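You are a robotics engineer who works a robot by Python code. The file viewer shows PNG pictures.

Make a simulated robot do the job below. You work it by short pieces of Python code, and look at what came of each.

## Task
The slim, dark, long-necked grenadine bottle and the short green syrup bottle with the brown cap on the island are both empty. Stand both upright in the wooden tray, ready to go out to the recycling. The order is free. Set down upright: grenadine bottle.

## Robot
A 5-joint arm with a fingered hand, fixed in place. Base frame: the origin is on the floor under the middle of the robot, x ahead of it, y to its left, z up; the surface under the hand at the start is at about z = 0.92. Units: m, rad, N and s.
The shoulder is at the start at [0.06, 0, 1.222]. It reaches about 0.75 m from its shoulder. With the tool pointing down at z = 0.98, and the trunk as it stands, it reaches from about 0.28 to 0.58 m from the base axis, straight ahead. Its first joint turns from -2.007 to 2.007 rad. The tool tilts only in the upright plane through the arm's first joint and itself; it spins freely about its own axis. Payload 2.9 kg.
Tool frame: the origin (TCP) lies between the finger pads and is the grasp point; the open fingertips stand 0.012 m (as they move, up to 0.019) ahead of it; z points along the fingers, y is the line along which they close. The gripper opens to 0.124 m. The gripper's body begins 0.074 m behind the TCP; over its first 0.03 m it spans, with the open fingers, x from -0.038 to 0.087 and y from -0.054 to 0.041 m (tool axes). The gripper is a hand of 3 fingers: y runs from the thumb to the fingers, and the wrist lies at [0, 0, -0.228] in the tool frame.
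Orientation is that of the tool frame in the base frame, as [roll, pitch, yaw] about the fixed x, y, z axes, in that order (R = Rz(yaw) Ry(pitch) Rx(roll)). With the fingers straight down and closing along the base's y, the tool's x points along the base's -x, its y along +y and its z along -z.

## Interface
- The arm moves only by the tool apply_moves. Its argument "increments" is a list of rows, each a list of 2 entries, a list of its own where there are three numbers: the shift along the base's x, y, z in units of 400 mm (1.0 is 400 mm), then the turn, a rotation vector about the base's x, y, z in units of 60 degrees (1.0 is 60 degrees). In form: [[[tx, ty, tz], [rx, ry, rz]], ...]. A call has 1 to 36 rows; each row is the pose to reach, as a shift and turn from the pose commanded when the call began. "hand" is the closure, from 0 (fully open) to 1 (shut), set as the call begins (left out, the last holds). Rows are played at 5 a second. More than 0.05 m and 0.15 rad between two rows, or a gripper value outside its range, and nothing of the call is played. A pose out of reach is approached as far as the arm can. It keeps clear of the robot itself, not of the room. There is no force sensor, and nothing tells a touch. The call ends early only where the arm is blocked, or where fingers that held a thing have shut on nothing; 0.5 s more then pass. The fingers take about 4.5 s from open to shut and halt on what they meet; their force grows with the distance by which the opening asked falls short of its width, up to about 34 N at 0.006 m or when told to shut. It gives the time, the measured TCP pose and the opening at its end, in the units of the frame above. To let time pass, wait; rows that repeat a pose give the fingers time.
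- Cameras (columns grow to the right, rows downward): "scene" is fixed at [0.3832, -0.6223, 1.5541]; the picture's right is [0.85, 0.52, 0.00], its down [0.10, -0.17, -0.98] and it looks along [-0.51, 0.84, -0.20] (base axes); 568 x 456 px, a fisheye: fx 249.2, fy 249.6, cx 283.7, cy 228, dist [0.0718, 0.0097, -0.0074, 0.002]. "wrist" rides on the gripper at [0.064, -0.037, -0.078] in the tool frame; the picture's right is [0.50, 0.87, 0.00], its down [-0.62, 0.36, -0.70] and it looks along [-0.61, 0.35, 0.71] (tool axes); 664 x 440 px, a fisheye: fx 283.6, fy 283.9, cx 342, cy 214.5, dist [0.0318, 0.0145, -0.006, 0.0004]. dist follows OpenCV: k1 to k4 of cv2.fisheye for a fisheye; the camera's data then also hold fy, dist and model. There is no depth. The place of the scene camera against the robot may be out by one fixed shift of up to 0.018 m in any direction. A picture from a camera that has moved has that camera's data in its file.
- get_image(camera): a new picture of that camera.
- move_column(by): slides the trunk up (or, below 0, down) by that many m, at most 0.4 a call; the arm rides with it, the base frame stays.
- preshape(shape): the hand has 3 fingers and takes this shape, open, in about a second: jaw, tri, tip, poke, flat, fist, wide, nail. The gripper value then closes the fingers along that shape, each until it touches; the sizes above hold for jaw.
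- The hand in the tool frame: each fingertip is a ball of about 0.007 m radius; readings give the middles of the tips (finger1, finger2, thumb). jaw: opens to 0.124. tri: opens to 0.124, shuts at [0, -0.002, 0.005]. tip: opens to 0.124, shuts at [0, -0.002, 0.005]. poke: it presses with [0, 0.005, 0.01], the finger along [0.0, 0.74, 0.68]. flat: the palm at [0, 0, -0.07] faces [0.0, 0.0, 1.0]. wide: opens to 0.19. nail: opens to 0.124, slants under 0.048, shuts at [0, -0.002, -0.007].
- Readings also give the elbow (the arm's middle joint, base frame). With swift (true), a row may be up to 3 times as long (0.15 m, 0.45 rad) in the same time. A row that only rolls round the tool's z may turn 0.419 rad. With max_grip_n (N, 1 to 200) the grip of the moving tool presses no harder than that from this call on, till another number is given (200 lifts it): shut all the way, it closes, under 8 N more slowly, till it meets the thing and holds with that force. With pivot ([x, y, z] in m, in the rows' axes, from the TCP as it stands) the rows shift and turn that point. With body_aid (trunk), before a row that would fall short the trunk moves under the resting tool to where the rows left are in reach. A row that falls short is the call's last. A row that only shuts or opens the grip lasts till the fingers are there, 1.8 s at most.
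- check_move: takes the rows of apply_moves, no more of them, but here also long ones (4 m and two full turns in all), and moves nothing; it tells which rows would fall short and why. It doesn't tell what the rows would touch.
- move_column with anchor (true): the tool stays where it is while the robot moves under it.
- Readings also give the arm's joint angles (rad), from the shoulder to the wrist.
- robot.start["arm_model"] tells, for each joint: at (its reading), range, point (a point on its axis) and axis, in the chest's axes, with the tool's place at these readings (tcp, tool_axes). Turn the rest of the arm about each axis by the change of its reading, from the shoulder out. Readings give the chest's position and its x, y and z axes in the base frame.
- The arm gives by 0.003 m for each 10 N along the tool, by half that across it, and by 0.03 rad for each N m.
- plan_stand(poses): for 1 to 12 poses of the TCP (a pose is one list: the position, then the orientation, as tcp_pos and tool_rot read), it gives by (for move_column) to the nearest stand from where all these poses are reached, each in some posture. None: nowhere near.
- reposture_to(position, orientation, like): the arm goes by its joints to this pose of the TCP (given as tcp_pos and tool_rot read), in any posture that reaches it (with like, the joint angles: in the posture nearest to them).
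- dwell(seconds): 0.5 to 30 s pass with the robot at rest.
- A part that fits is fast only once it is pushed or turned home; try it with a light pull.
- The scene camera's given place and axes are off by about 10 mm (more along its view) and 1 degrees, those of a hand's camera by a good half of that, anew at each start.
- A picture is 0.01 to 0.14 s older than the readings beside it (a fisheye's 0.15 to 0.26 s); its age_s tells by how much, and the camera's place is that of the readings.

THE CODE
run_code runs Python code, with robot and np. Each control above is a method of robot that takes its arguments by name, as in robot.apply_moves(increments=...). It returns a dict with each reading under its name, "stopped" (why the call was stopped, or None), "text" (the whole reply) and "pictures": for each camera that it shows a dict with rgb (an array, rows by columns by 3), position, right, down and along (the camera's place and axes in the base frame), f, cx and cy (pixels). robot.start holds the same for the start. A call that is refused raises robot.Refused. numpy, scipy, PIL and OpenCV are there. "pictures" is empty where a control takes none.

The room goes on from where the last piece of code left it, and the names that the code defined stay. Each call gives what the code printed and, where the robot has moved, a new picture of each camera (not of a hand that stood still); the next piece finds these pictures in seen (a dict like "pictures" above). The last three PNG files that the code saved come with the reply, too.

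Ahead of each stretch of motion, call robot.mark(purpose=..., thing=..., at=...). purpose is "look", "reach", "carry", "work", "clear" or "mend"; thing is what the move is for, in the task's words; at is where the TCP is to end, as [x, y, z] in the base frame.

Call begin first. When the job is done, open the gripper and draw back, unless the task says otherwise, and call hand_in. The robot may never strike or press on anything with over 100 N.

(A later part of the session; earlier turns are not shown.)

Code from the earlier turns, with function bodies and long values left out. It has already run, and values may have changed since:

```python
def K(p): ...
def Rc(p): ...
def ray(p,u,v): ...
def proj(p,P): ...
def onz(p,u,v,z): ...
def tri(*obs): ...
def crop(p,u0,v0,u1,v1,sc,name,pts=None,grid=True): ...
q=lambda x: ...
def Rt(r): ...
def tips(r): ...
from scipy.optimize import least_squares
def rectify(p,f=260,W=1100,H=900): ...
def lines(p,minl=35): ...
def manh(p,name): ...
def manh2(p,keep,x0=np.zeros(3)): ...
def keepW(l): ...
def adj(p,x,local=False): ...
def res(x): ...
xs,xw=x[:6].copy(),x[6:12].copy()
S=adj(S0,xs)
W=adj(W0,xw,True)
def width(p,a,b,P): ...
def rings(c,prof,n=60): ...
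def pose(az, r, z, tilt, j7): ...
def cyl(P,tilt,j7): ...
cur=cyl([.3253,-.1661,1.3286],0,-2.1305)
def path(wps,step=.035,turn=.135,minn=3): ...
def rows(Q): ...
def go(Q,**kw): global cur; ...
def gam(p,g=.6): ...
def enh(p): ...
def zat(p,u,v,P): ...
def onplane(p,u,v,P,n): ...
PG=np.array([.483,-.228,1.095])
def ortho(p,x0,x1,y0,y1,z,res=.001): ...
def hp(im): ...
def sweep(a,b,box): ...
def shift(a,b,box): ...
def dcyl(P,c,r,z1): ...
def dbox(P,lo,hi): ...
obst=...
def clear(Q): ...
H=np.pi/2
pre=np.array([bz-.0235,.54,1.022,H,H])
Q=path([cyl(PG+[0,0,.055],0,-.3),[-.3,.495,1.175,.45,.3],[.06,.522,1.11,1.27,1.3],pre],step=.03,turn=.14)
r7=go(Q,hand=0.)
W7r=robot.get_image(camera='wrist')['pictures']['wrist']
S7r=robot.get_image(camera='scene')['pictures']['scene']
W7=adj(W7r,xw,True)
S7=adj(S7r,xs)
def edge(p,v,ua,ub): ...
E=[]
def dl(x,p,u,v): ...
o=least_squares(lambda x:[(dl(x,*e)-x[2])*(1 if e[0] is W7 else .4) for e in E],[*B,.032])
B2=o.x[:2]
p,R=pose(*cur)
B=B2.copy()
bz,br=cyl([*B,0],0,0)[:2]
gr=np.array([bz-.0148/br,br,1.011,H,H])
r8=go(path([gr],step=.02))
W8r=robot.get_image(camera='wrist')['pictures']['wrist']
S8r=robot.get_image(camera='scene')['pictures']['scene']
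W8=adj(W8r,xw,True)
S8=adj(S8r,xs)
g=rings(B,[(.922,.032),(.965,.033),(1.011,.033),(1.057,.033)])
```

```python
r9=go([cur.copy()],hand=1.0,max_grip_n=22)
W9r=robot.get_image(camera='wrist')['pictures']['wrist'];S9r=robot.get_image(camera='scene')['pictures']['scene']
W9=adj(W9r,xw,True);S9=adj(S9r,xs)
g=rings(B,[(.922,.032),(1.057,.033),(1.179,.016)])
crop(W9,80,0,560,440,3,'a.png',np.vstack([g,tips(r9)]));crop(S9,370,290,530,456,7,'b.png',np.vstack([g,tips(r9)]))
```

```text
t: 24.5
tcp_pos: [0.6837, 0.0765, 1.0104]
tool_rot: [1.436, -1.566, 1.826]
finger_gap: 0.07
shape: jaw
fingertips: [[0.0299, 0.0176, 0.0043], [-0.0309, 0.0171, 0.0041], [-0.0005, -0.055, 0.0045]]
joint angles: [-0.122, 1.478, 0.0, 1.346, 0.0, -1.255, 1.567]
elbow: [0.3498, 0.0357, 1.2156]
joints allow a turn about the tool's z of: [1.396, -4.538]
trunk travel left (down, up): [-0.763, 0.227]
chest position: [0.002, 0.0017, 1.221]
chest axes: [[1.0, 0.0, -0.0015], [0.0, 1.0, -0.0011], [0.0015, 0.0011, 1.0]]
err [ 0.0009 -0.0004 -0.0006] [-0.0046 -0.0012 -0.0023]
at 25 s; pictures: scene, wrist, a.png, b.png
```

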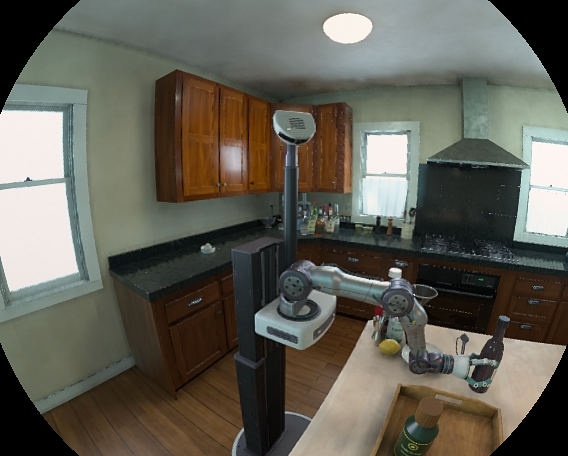

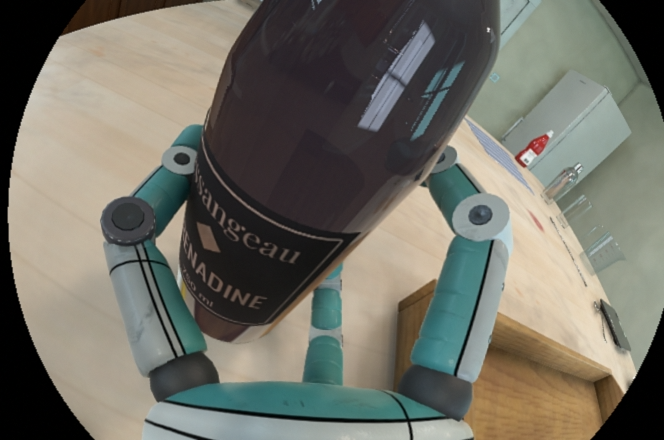

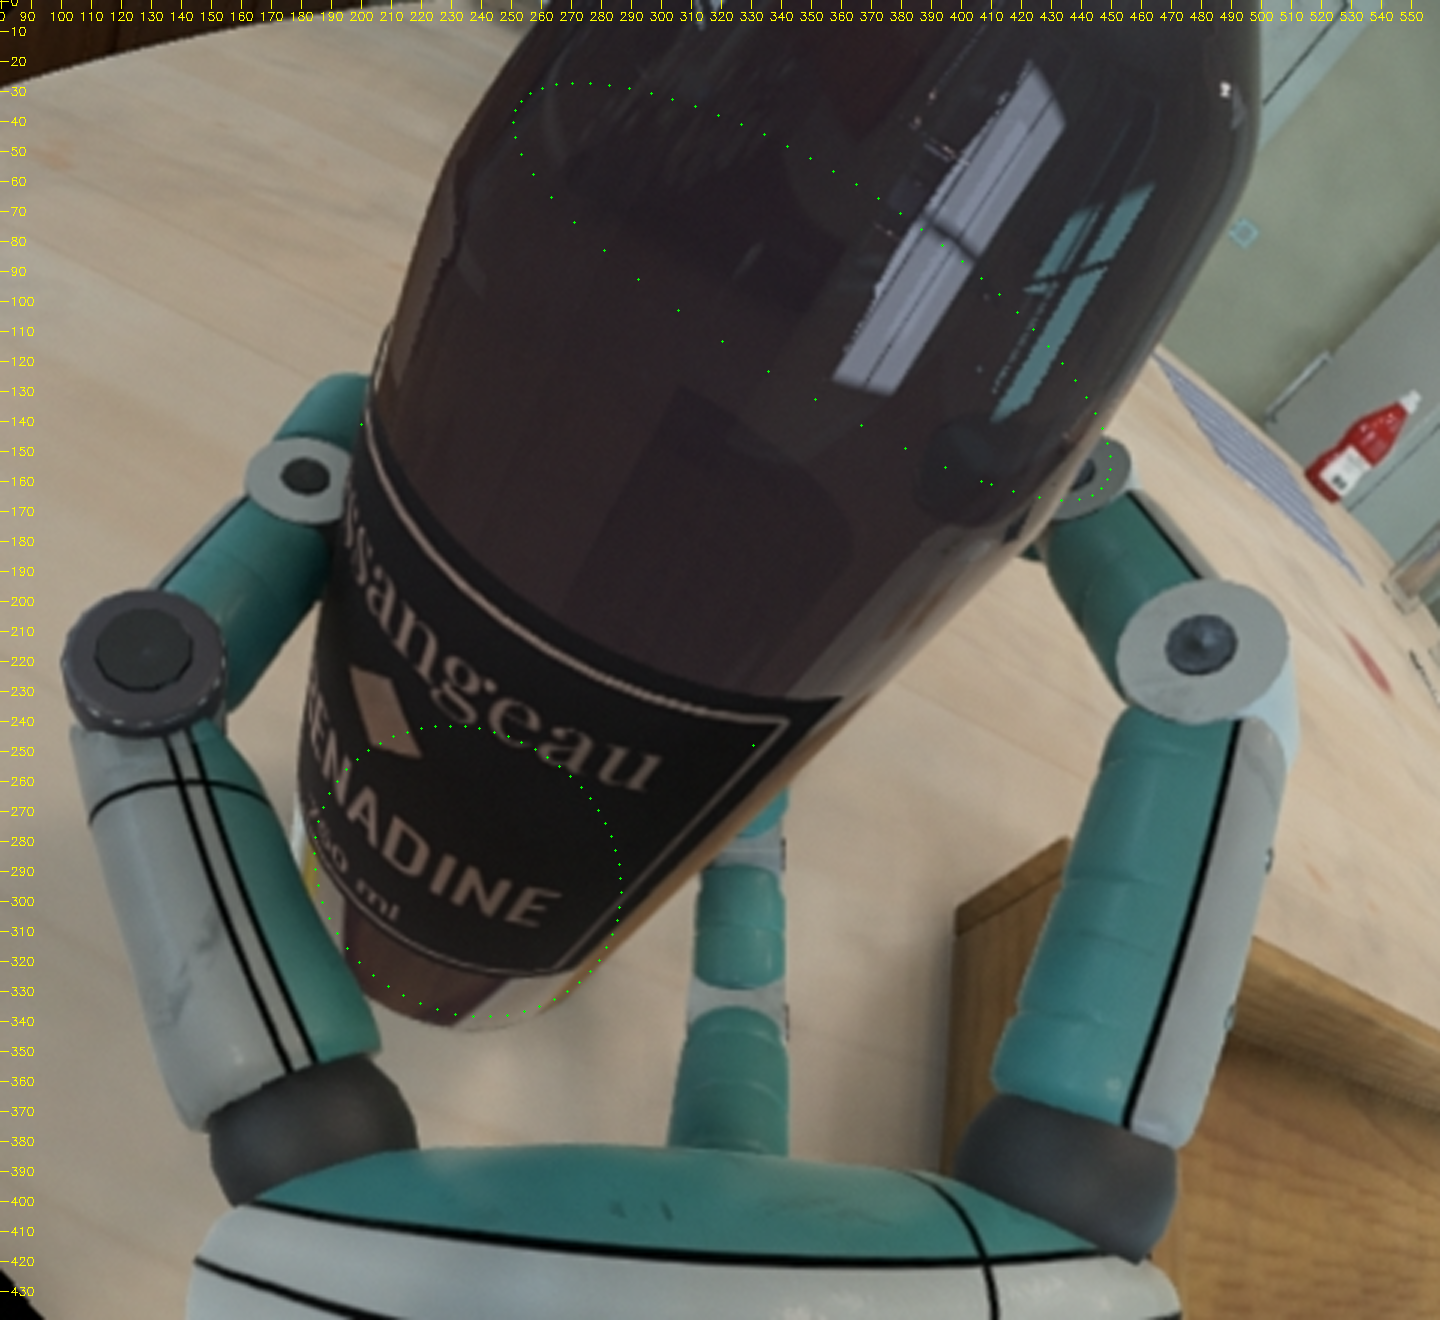

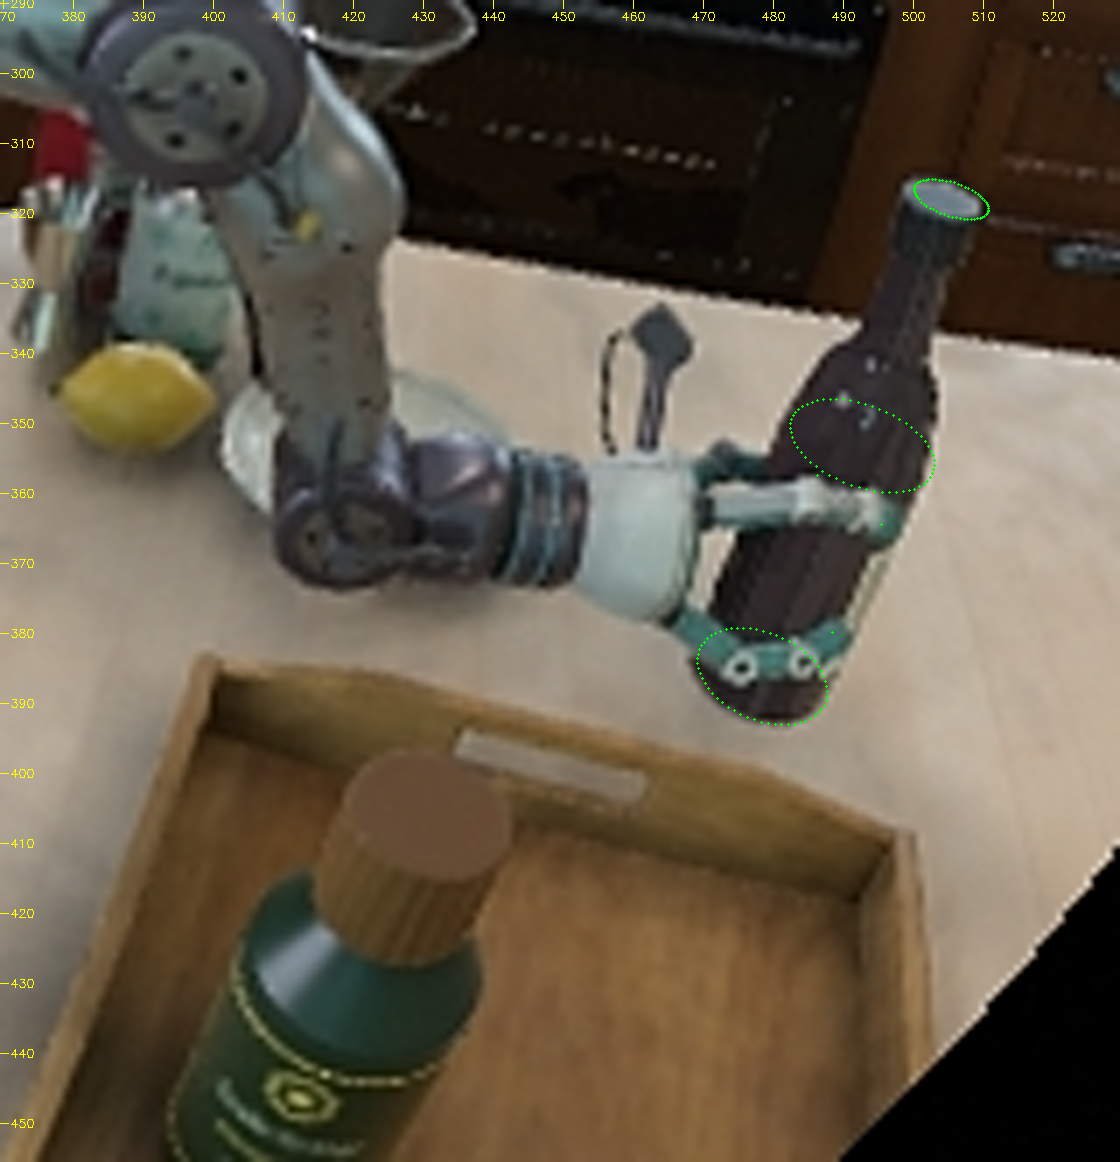

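```python
pl=np.array([-.228,.589,1.02,H,H])
robot.mark(purpose='carry',thing='grenadine bottle',at=pose(*pl)[0].tolist())
r10=go(path([gr+[0,0,.035,0,0]],step=.018))
W10r=robot.get_image(camera='wrist')['pictures']['wrist']
print(shift(W9r,W10r,(215,200,290,300)))
Q=path([gr+[-.01,0,.09,0,0],[-.04,.61,1.122,H,H],[-.19,.592,1.11,H,H],pl+[0,0,.05,0,0],pl+[0,0,.012,0,0]],step=.025)
clear(Q)
for k in Q:
    p,R=pose(*k);b=p+R@[-.092,-.018,-.003];P=rings(b,[(b[2],.033)]);print(b.round(3),obst['lwall'](P).min().round(3))
```

```text
t: 25.8
tcp_pos: [0.6831, 0.0767, 1.0465]
tool_rot: [1.629, -1.567, 1.634]
finger_gap: 0.0695
shape: jaw
fingertips: [[0.0299, 0.0176, 0.0043], [-0.0287, 0.017, 0.004], [0.0004, -0.0548, 0.0041]]
joint angles: [-0.12, 1.36, 0.0, 1.459, 0.0, -1.25, 1.567]
elbow: [0.3492, 0.0353, 1.2514]
joints allow a turn about the tool's z of: [1.396, -4.538]
trunk travel left (down, up): [-0.763, 0.227]
chest position: [0.0025, 0.0022, 1.2209]
chest axes: [[1.0, 0.0, -0.002], [0.0, 1.0, -0.0014], [0.002, 0.0014, 1.0]]
err [ 0.0003 -0.0002  0.0005] [-0.0038 -0.0002 -0.0013]
[-4.3603  1.4126]
[0.683 0.077 1.057] [1.57 1.57] {'green': 0.19, 'gren': 0.008, 'plate': 0.054, 'lwall': 0.049, 'nwall': 0.069}
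[0.683 0.075 1.08 ] [1.57 1.57] {'green': 0.189, 'gren': 0.009, 'plate': 0.076, 'lwall': 0.062, 'nwall': 0.087}
[0.684 0.069 1.104] [1.57 1.57] {'green': 0.185, 'gren': 0.004, 'plate': 0.1, 'lwall': 0.073, 'nwall': 0.106}
[0.682 0.046 1.113] [1.57 1.57] {'green': 0.171, 'gren': -0.006, 'plate': 0.113, 'lwall': 0.068, 'nwall': 0.109}
[0.678 0.022 1.118] [1.57 1.57] {'green': 0.156, 'gren': -0.025, 'plate': 0.123, 'lwall': 0.067, 'nwall': 0.109}
[ 0.674 -0.003  1.121] [1.57 1.57] {'green': 0.141, 'gren': -0.001, 'plate': 0.132, 'lwall': 0.069, 'nwall': 0.108}
[ 0.669 -0.027  1.122] [1.57 1.57] {'green': 0.127, 'gren': 0.012, 'plate': 0.14, 'lwall': 0.072, 'nwall': 0.108}
[ 0.662 -0.051  1.121] [1.57 1.57] {'green': 0.114, 'gren': 0.034, 'plate': 0.147, 'lwall': 0.079, 'nwall': 0.106}
[ 0.655 -0.075  1.119] [1.57 1.57] {'green': 0.096, 'gren': 0.058, 'plate': 0.155, 'lwall': 0.084, 'nwall': 0.104}
[ 0.646 -0.098  1.114] [1.57 1.57] {'green': 0.078, 'gren': 0.081, 'plate': 0.161, 'lwall': 0.08, 'nwall': 0.099}
[ 0.639 -0.119  1.105] [1.57 1.57] {'green': 0.06, 'gren': 0.104, 'plate': 0.164, 'lwall': 0.073, 'nwall': 0.09}
[ 0.634 -0.131  1.083] [1.57 1.57] {'green': 0.051, 'gren': 0.116, 'plate': 0.155, 'lwall': 0.054, 'nwall': 0.068}
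[ 0.633 -0.133  1.059] [1.57 1.57] {'green': 0.049, 'gren': 0.119, 'plate': 0.143, 'lwall': 0.032, 'nwall': 0.044}
[ 0.633 -0.133  1.041] [1.57 1.57] {'green': 0.049, 'gren': 0.119, 'plate': 0.134, 'lwall': 0.016, 'nwall': 0.026}
[ 0.633 -0.133  1.032] [1.57 1.57] {'green': 0.049, 'gren': 0.119, 'plate': 0.13, 'lwall': 0.009, 'nwall': 0.017}
[0.678 0.094 0.965] 0.081
[0.678 0.093 0.988] 0.08
[0.679 0.086 1.012] 0.079
[0.677 0.064 1.021] 0.063
[0.675 0.04  1.026] 0.051
[0.671 0.015 1.029] 0.046
[ 0.666 -0.009  1.03 ] 0.047
[ 0.661 -0.033  1.029] 0.046
[ 0.654 -0.056  1.027] 0.044
[ 0.646 -0.079  1.022] 0.039
[ 0.639 -0.1    1.013] 0.037
[ 0.635 -0.112  0.991] 0.035
[ 0.635 -0.115  0.967] 0.037
[ 0.635 -0.115  0.949] 0.037
[ 0.635 -0.115  0.94 ] 0.037
at 26 s; pictures: scene, wrist
```

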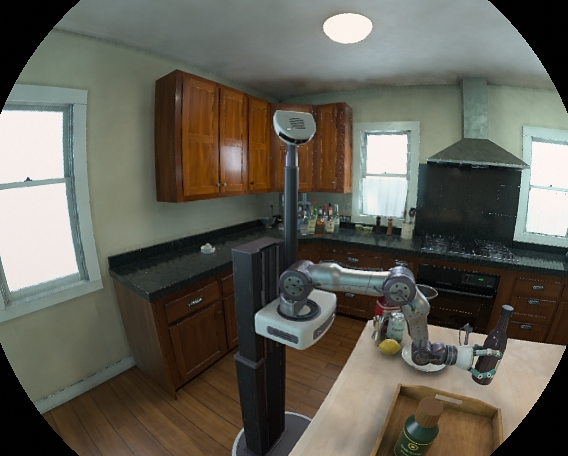

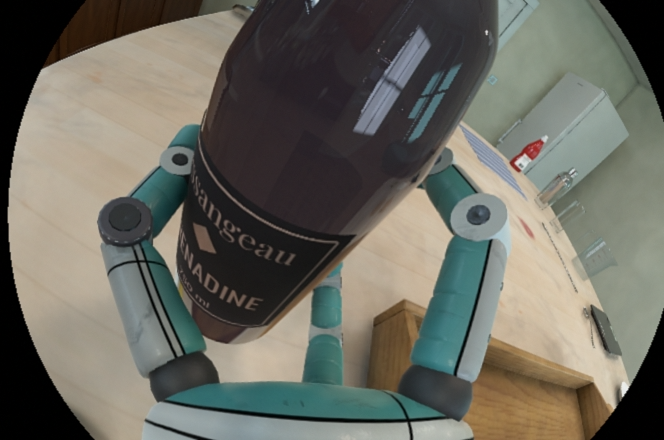

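```python
r11=go(Q)
W11r=robot.get_image(camera='wrist')['pictures']['wrist'];S11=adj(robot.get_image(camera='scene')['pictures']['scene'],xs)
print(shift(W10r,W11r,(215,200,290,300)))
p,R=pose(*cur);b=p+R@[0,-.0185,-.003];dz=cur[2]-gr[2]
g=rings(b,[(.922+dz,.032),(1.057+dz,.033),(1.179+dz,.016)])
crop(S11,380,300,540,456,7,'b.png',np.vstack([g,tips(r11)]))
def tilt(p):
    E=[]
    for v,u in[(95,212),(110,206)]:E.append((p,edge(p,v,u-8,u+8),v))
    return [round(e[1],1) for e in E]
print(tilt(W9r),tilt(W10r),tilt(W11r))
```

```text
t: 29.2
tcp_pos: [0.6336, -0.1333, 1.0317]
tool_rot: [-2.344, -1.567, -1.026]
finger_gap: 0.0691
shape: jaw
fingertips: [[0.0297, 0.0173, 0.0041], [-0.0287, 0.017, 0.004], [0.0004, -0.0548, 0.0041]]
joint angles: [0.23, 1.354, 0.0, 1.646, 0.0, -1.428, 1.574]
elbow: [0.3459, -0.067, 1.2513]
joints allow a turn about the tool's z of: [1.396, -4.538]
trunk travel left (down, up): [-0.763, 0.227]
chest position: [0.0024, 0.0014, 1.2215]
chest axes: [[1.0, 0.0, -0.0019], [0.0, 1.0, -0.0005], [0.0019, 0.0005, 1.0]]
err [ 0.0001 -0.0002 -0.0003] [ 0.0032  0.002  -0.0004]
[-0.4149 -0.0789]
[np.float64(213.8), np.float64(207.3)] [np.float64(210.8), np.float64(204.7)] [np.float64(210.6), np.float64(204.7)]
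at 29 s; pictures: scene, wrist, b.png
```

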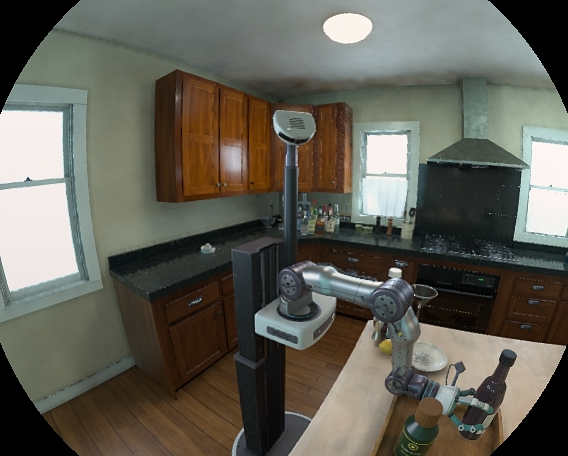

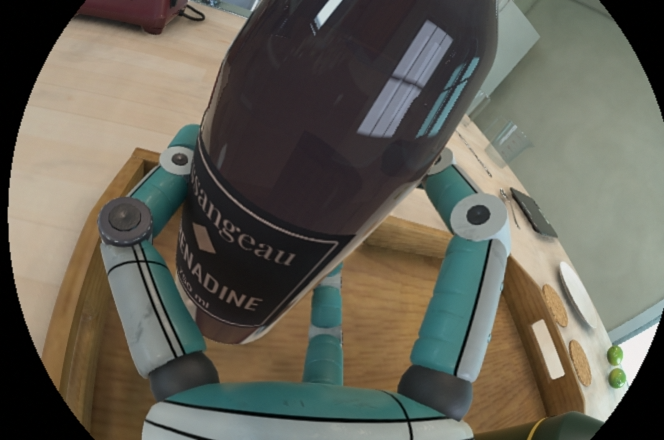

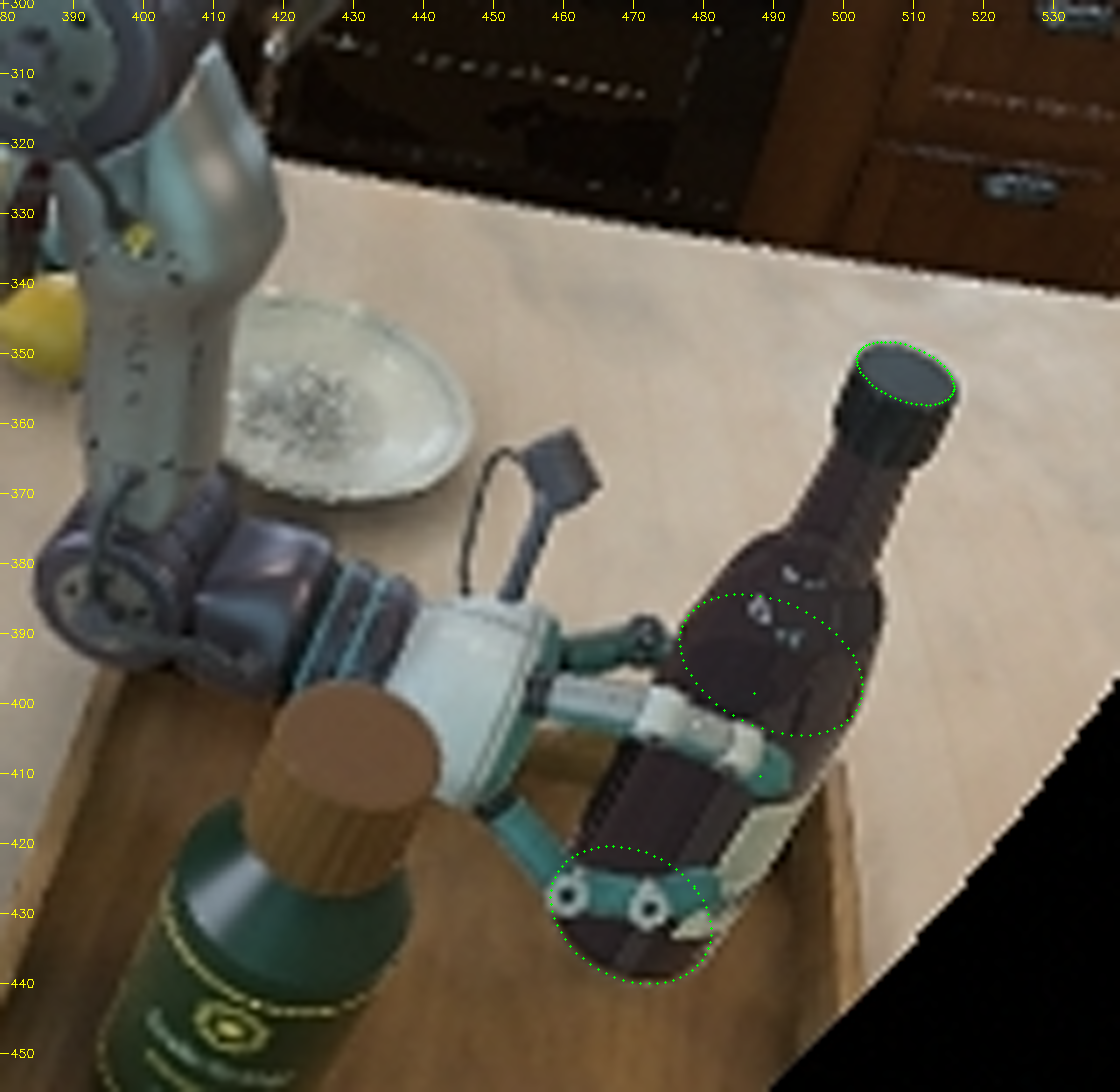

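```python
pl[2]=1.0192
r12=go(path([pl],step=.007))
W12r=robot.get_image(camera='wrist')['pictures']['wrist']
print(shift(W11r,W12r,(215,200,290,300)))
```

```text
t: 30.3
tcp_pos: [0.6341, -0.1335, 1.02]
tool_rot: [-1.944, -1.569, -1.43]
finger_gap: 0.0691
shape: jaw
fingertips: [[0.0297, 0.0173, 0.0041], [-0.029, 0.0157, 0.004], [0.0004, -0.0548, 0.0041]]
joint angles: [0.23, 1.396, 0.0, 1.604, 0.0, -1.429, 1.574]
elbow: [0.3482, -0.0684, 1.2389]
joints allow a turn about the tool's z of: [1.396, -4.538]
trunk travel left (down, up): [-0.763, 0.227]
chest position: [0.0022, 0.0015, 1.2216]
chest axes: [[1.0, 0.0, -0.0016], [0.0, 1.0, -0.0005], [0.0016, 0.0005, 1.0]]
err [ 0.0006 -0.0004  0.0008] [ 0.0018  0.0003 -0.0044]
[ 0.0184 -0.026 ]
at 30 s; pictures: scene, wrist
```

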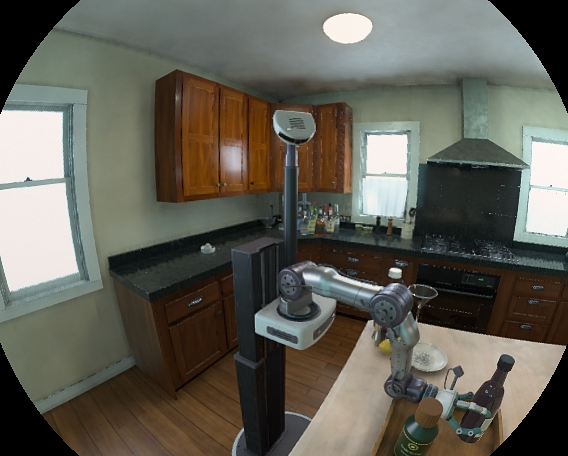

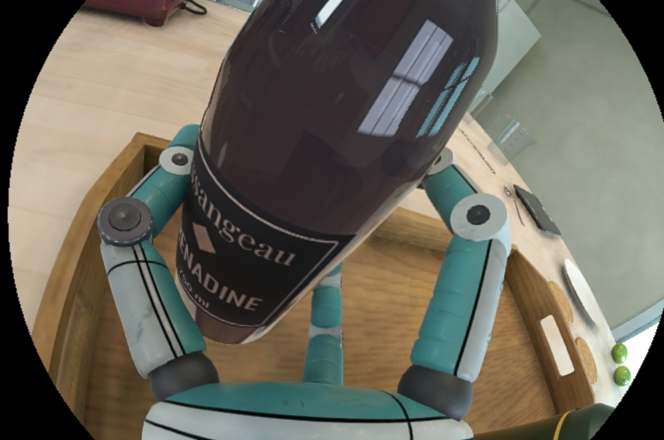

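```python
print(W9r['position'],W11r['position'],W12r['position'])
end=np.array([-.2,.48,1.15,H-.2,H])
robot.mark(purpose='clear',thing='grenadine bottle',at=pose(*end)[0].tolist())
r13=go([cur.copy()],hand=0.)
W13r=robot.get_image(camera='wrist')['pictures']['wrist']
print(shift(W12r,W13r,(215,200,290,300)))
PB=pose(*cur)[0]+pose(*cur)[1]@[0,-.0185,-.003];B=PB[:2]
Q=path([pl+[0,-.055,.012,0,0],pl+[.005,-.09,.06,-.05,0],end],step=.025)
clear(Q)
```

```text
[0.6008 0.1051 1.0742] [ 0.568  -0.0793  1.0963] [ 0.5675 -0.0808  1.0848]
t: 31.4
tcp_pos: [0.6342, -0.1322, 1.0185]
tool_rot: [-2.59, -1.567, -0.782]
finger_gap: 0.1235
shape: jaw
fingertips: [[0.0601, 0.0351, 0.0056], [-0.0602, 0.0352, 0.0046], [0.0007, -0.0688, 0.0051]]
joint angles: [0.23, 1.4, 0.0, 1.599, 0.0, -1.426, 1.573]
elbow: [0.3442, -0.0679, 1.2385]
joints allow a turn about the tool's z of: [1.396, -4.538]
trunk travel left (down, up): [-0.763, 0.227]
chest position: [0.0018, 0.0004, 1.2219]
chest axes: [[1.0, -0.0001, -0.0011], [0.0001, 1.0, -0.0007], [0.0011, 0.0007, 1.0]]
err [ 0.0007  0.0009 -0.0007] [ 0.0027  0.0027 -0.0024]
[ 4.9957 -4.536 ]
[ 0.623 -0.131  1.02 ] [1.57 1.57] {'green': 0.049, 'gren': 0.009, 'plate': 0.125, 'lwall': -0.001, 'nwall': 0.005}
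[ 0.604 -0.126  1.023] [1.57 1.57] {'green': 0.049, 'gren': 0.013, 'plate': 0.129, 'lwall': 0.005, 'nwall': 0.009}
[ 0.583 -0.121  1.03 ] [1.57 1.57] {'green': 0.051, 'gren': 0.025, 'plate': 0.135, 'lwall': 0.017, 'nwall': 0.023}
[ 0.565 -0.117  1.044] [1.56 1.57] {'green': 0.053, 'gren': 0.038, 'plate': 0.146, 'lwall': 0.03, 'nwall': 0.04}
[ 0.554 -0.113  1.063] [1.54 1.57] {'green': 0.052, 'gren': 0.048, 'plate': 0.156, 'lwall': 0.049, 'nwall': 0.062}
[ 0.545 -0.11   1.084] [1.51 1.57] {'green': 0.052, 'gren': 0.058, 'plate': 0.168, 'lwall': 0.072, 'nwall': 0.086}
[ 0.538 -0.105  1.105] [1.48 1.57] {'green': 0.053, 'gren': 0.066, 'plate': 0.182, 'lwall': 0.095, 'nwall': 0.104}
[ 0.533 -0.101  1.126] [1.43 1.57] {'green': 0.056, 'gren': 0.072, 'plate': 0.198, 'lwall': 0.112, 'nwall': 0.121}
[ 0.531 -0.097  1.142] [1.39 1.57] {'green': 0.059, 'gren': 0.072, 'plate': 0.21, 'lwall': 0.122, 'nwall': 0.135}
[ 0.53  -0.095  1.15 ] [1.37 1.57] {'green': 0.061, 'gren': 0.073, 'plate': 0.216, 'lwall': 0.127, 'nwall': 0.143}
at 31 s; pictures: scene, wrist
```

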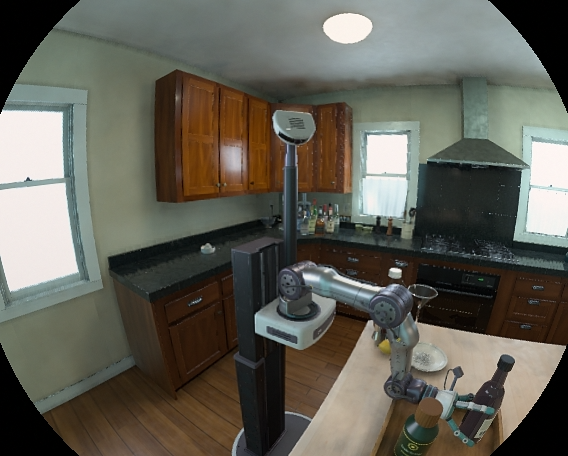

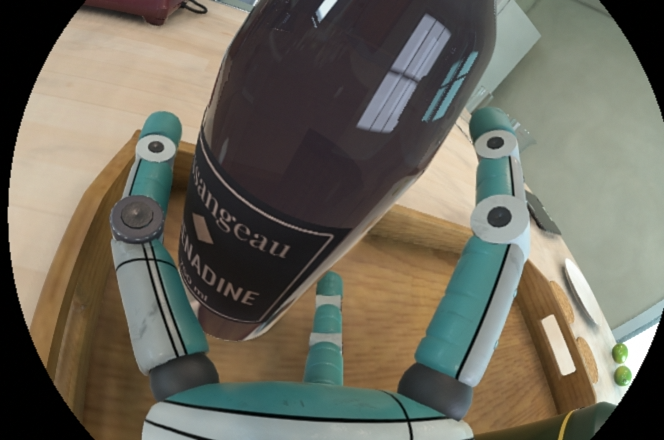

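```python
Q=path([pl+[0,-.055,.025,0,0],pl+[.005,-.09,.07,-.05,0],end],step=.025)
r14=go(Q)
S14=adj(robot.get_image(camera='scene')['pictures']['scene'],xs)
g=np.vstack([rings(PB,[(.931,.032),(1.066,.033),(1.188,.016)]),rings(PG,[(1.117,.024),(1.05,.036)])])
crop(S14,350,260,540,456,6,'a.png',g);crop(S,350,260,540,456,6,'b.png')
```

```text
t: 33.8
tcp_pos: [0.5308, -0.095, 1.1498]
tool_rot: [3.136, -1.367, -0.196]
finger_gap: 0.123
shape: jaw
fingertips: [[0.0592, 0.0336, 0.0055], [-0.0602, 0.0352, 0.0046], [0.0007, -0.0688, 0.0051]]
joint angles: [0.202, 0.717, 0.0, 2.403, 0.0, -1.347, 1.571]
elbow: [0.2745, -0.0441, 1.4213]
joints allow a turn about the tool's z of: [1.396, -4.538]
trunk travel left (down, up): [-0.763, 0.227]
chest position: [0.001, 0.0005, 1.2214]
chest axes: [[1.0, 0.0, -0.0006], [0.0, 1.0, -0.0008], [0.0006, 0.0008, 1.0]]
err [ 0.0007  0.0004 -0.0002] [-0.0004  0.0039 -0.0015]
at 34 s; pictures: scene, wrist, a.png, b.png
```

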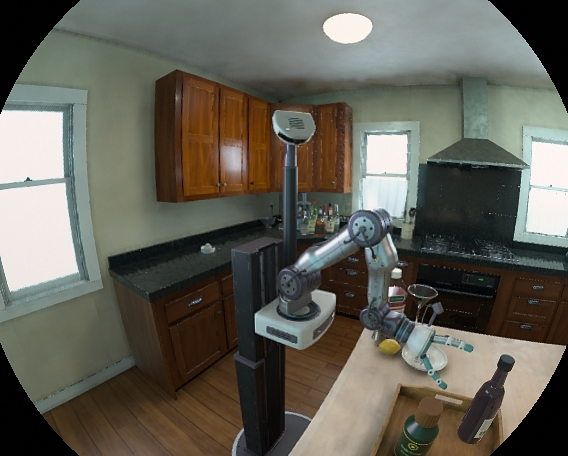

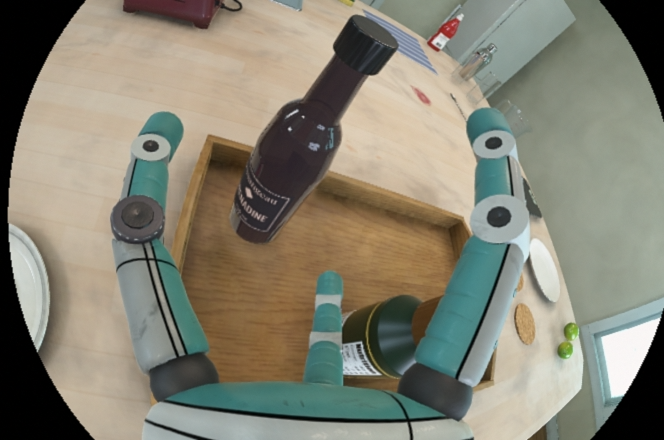

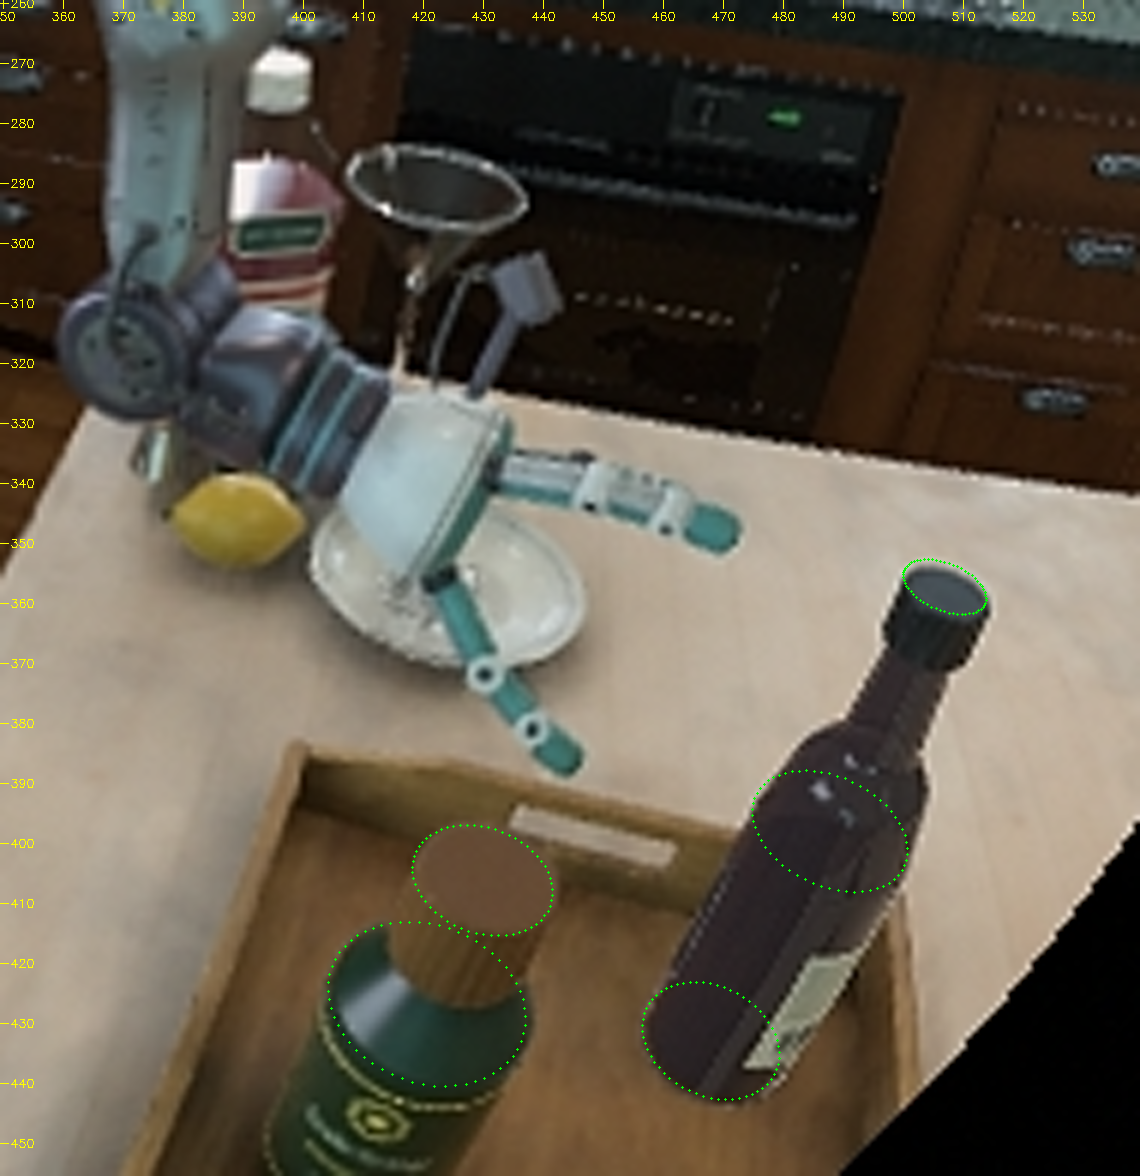

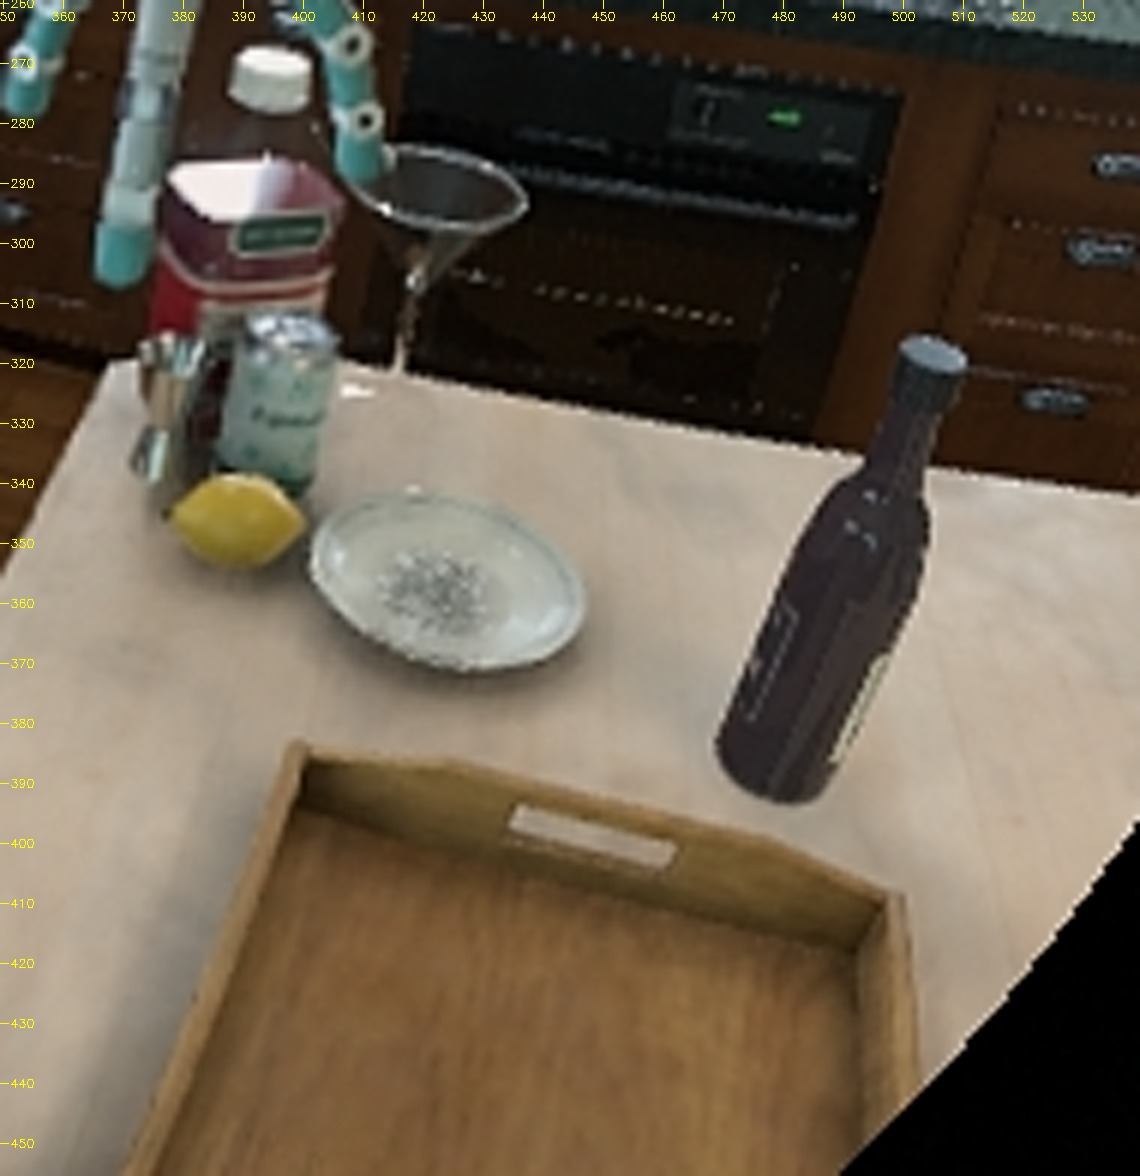

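Request:
hand_in()

```text
Handed in.
```

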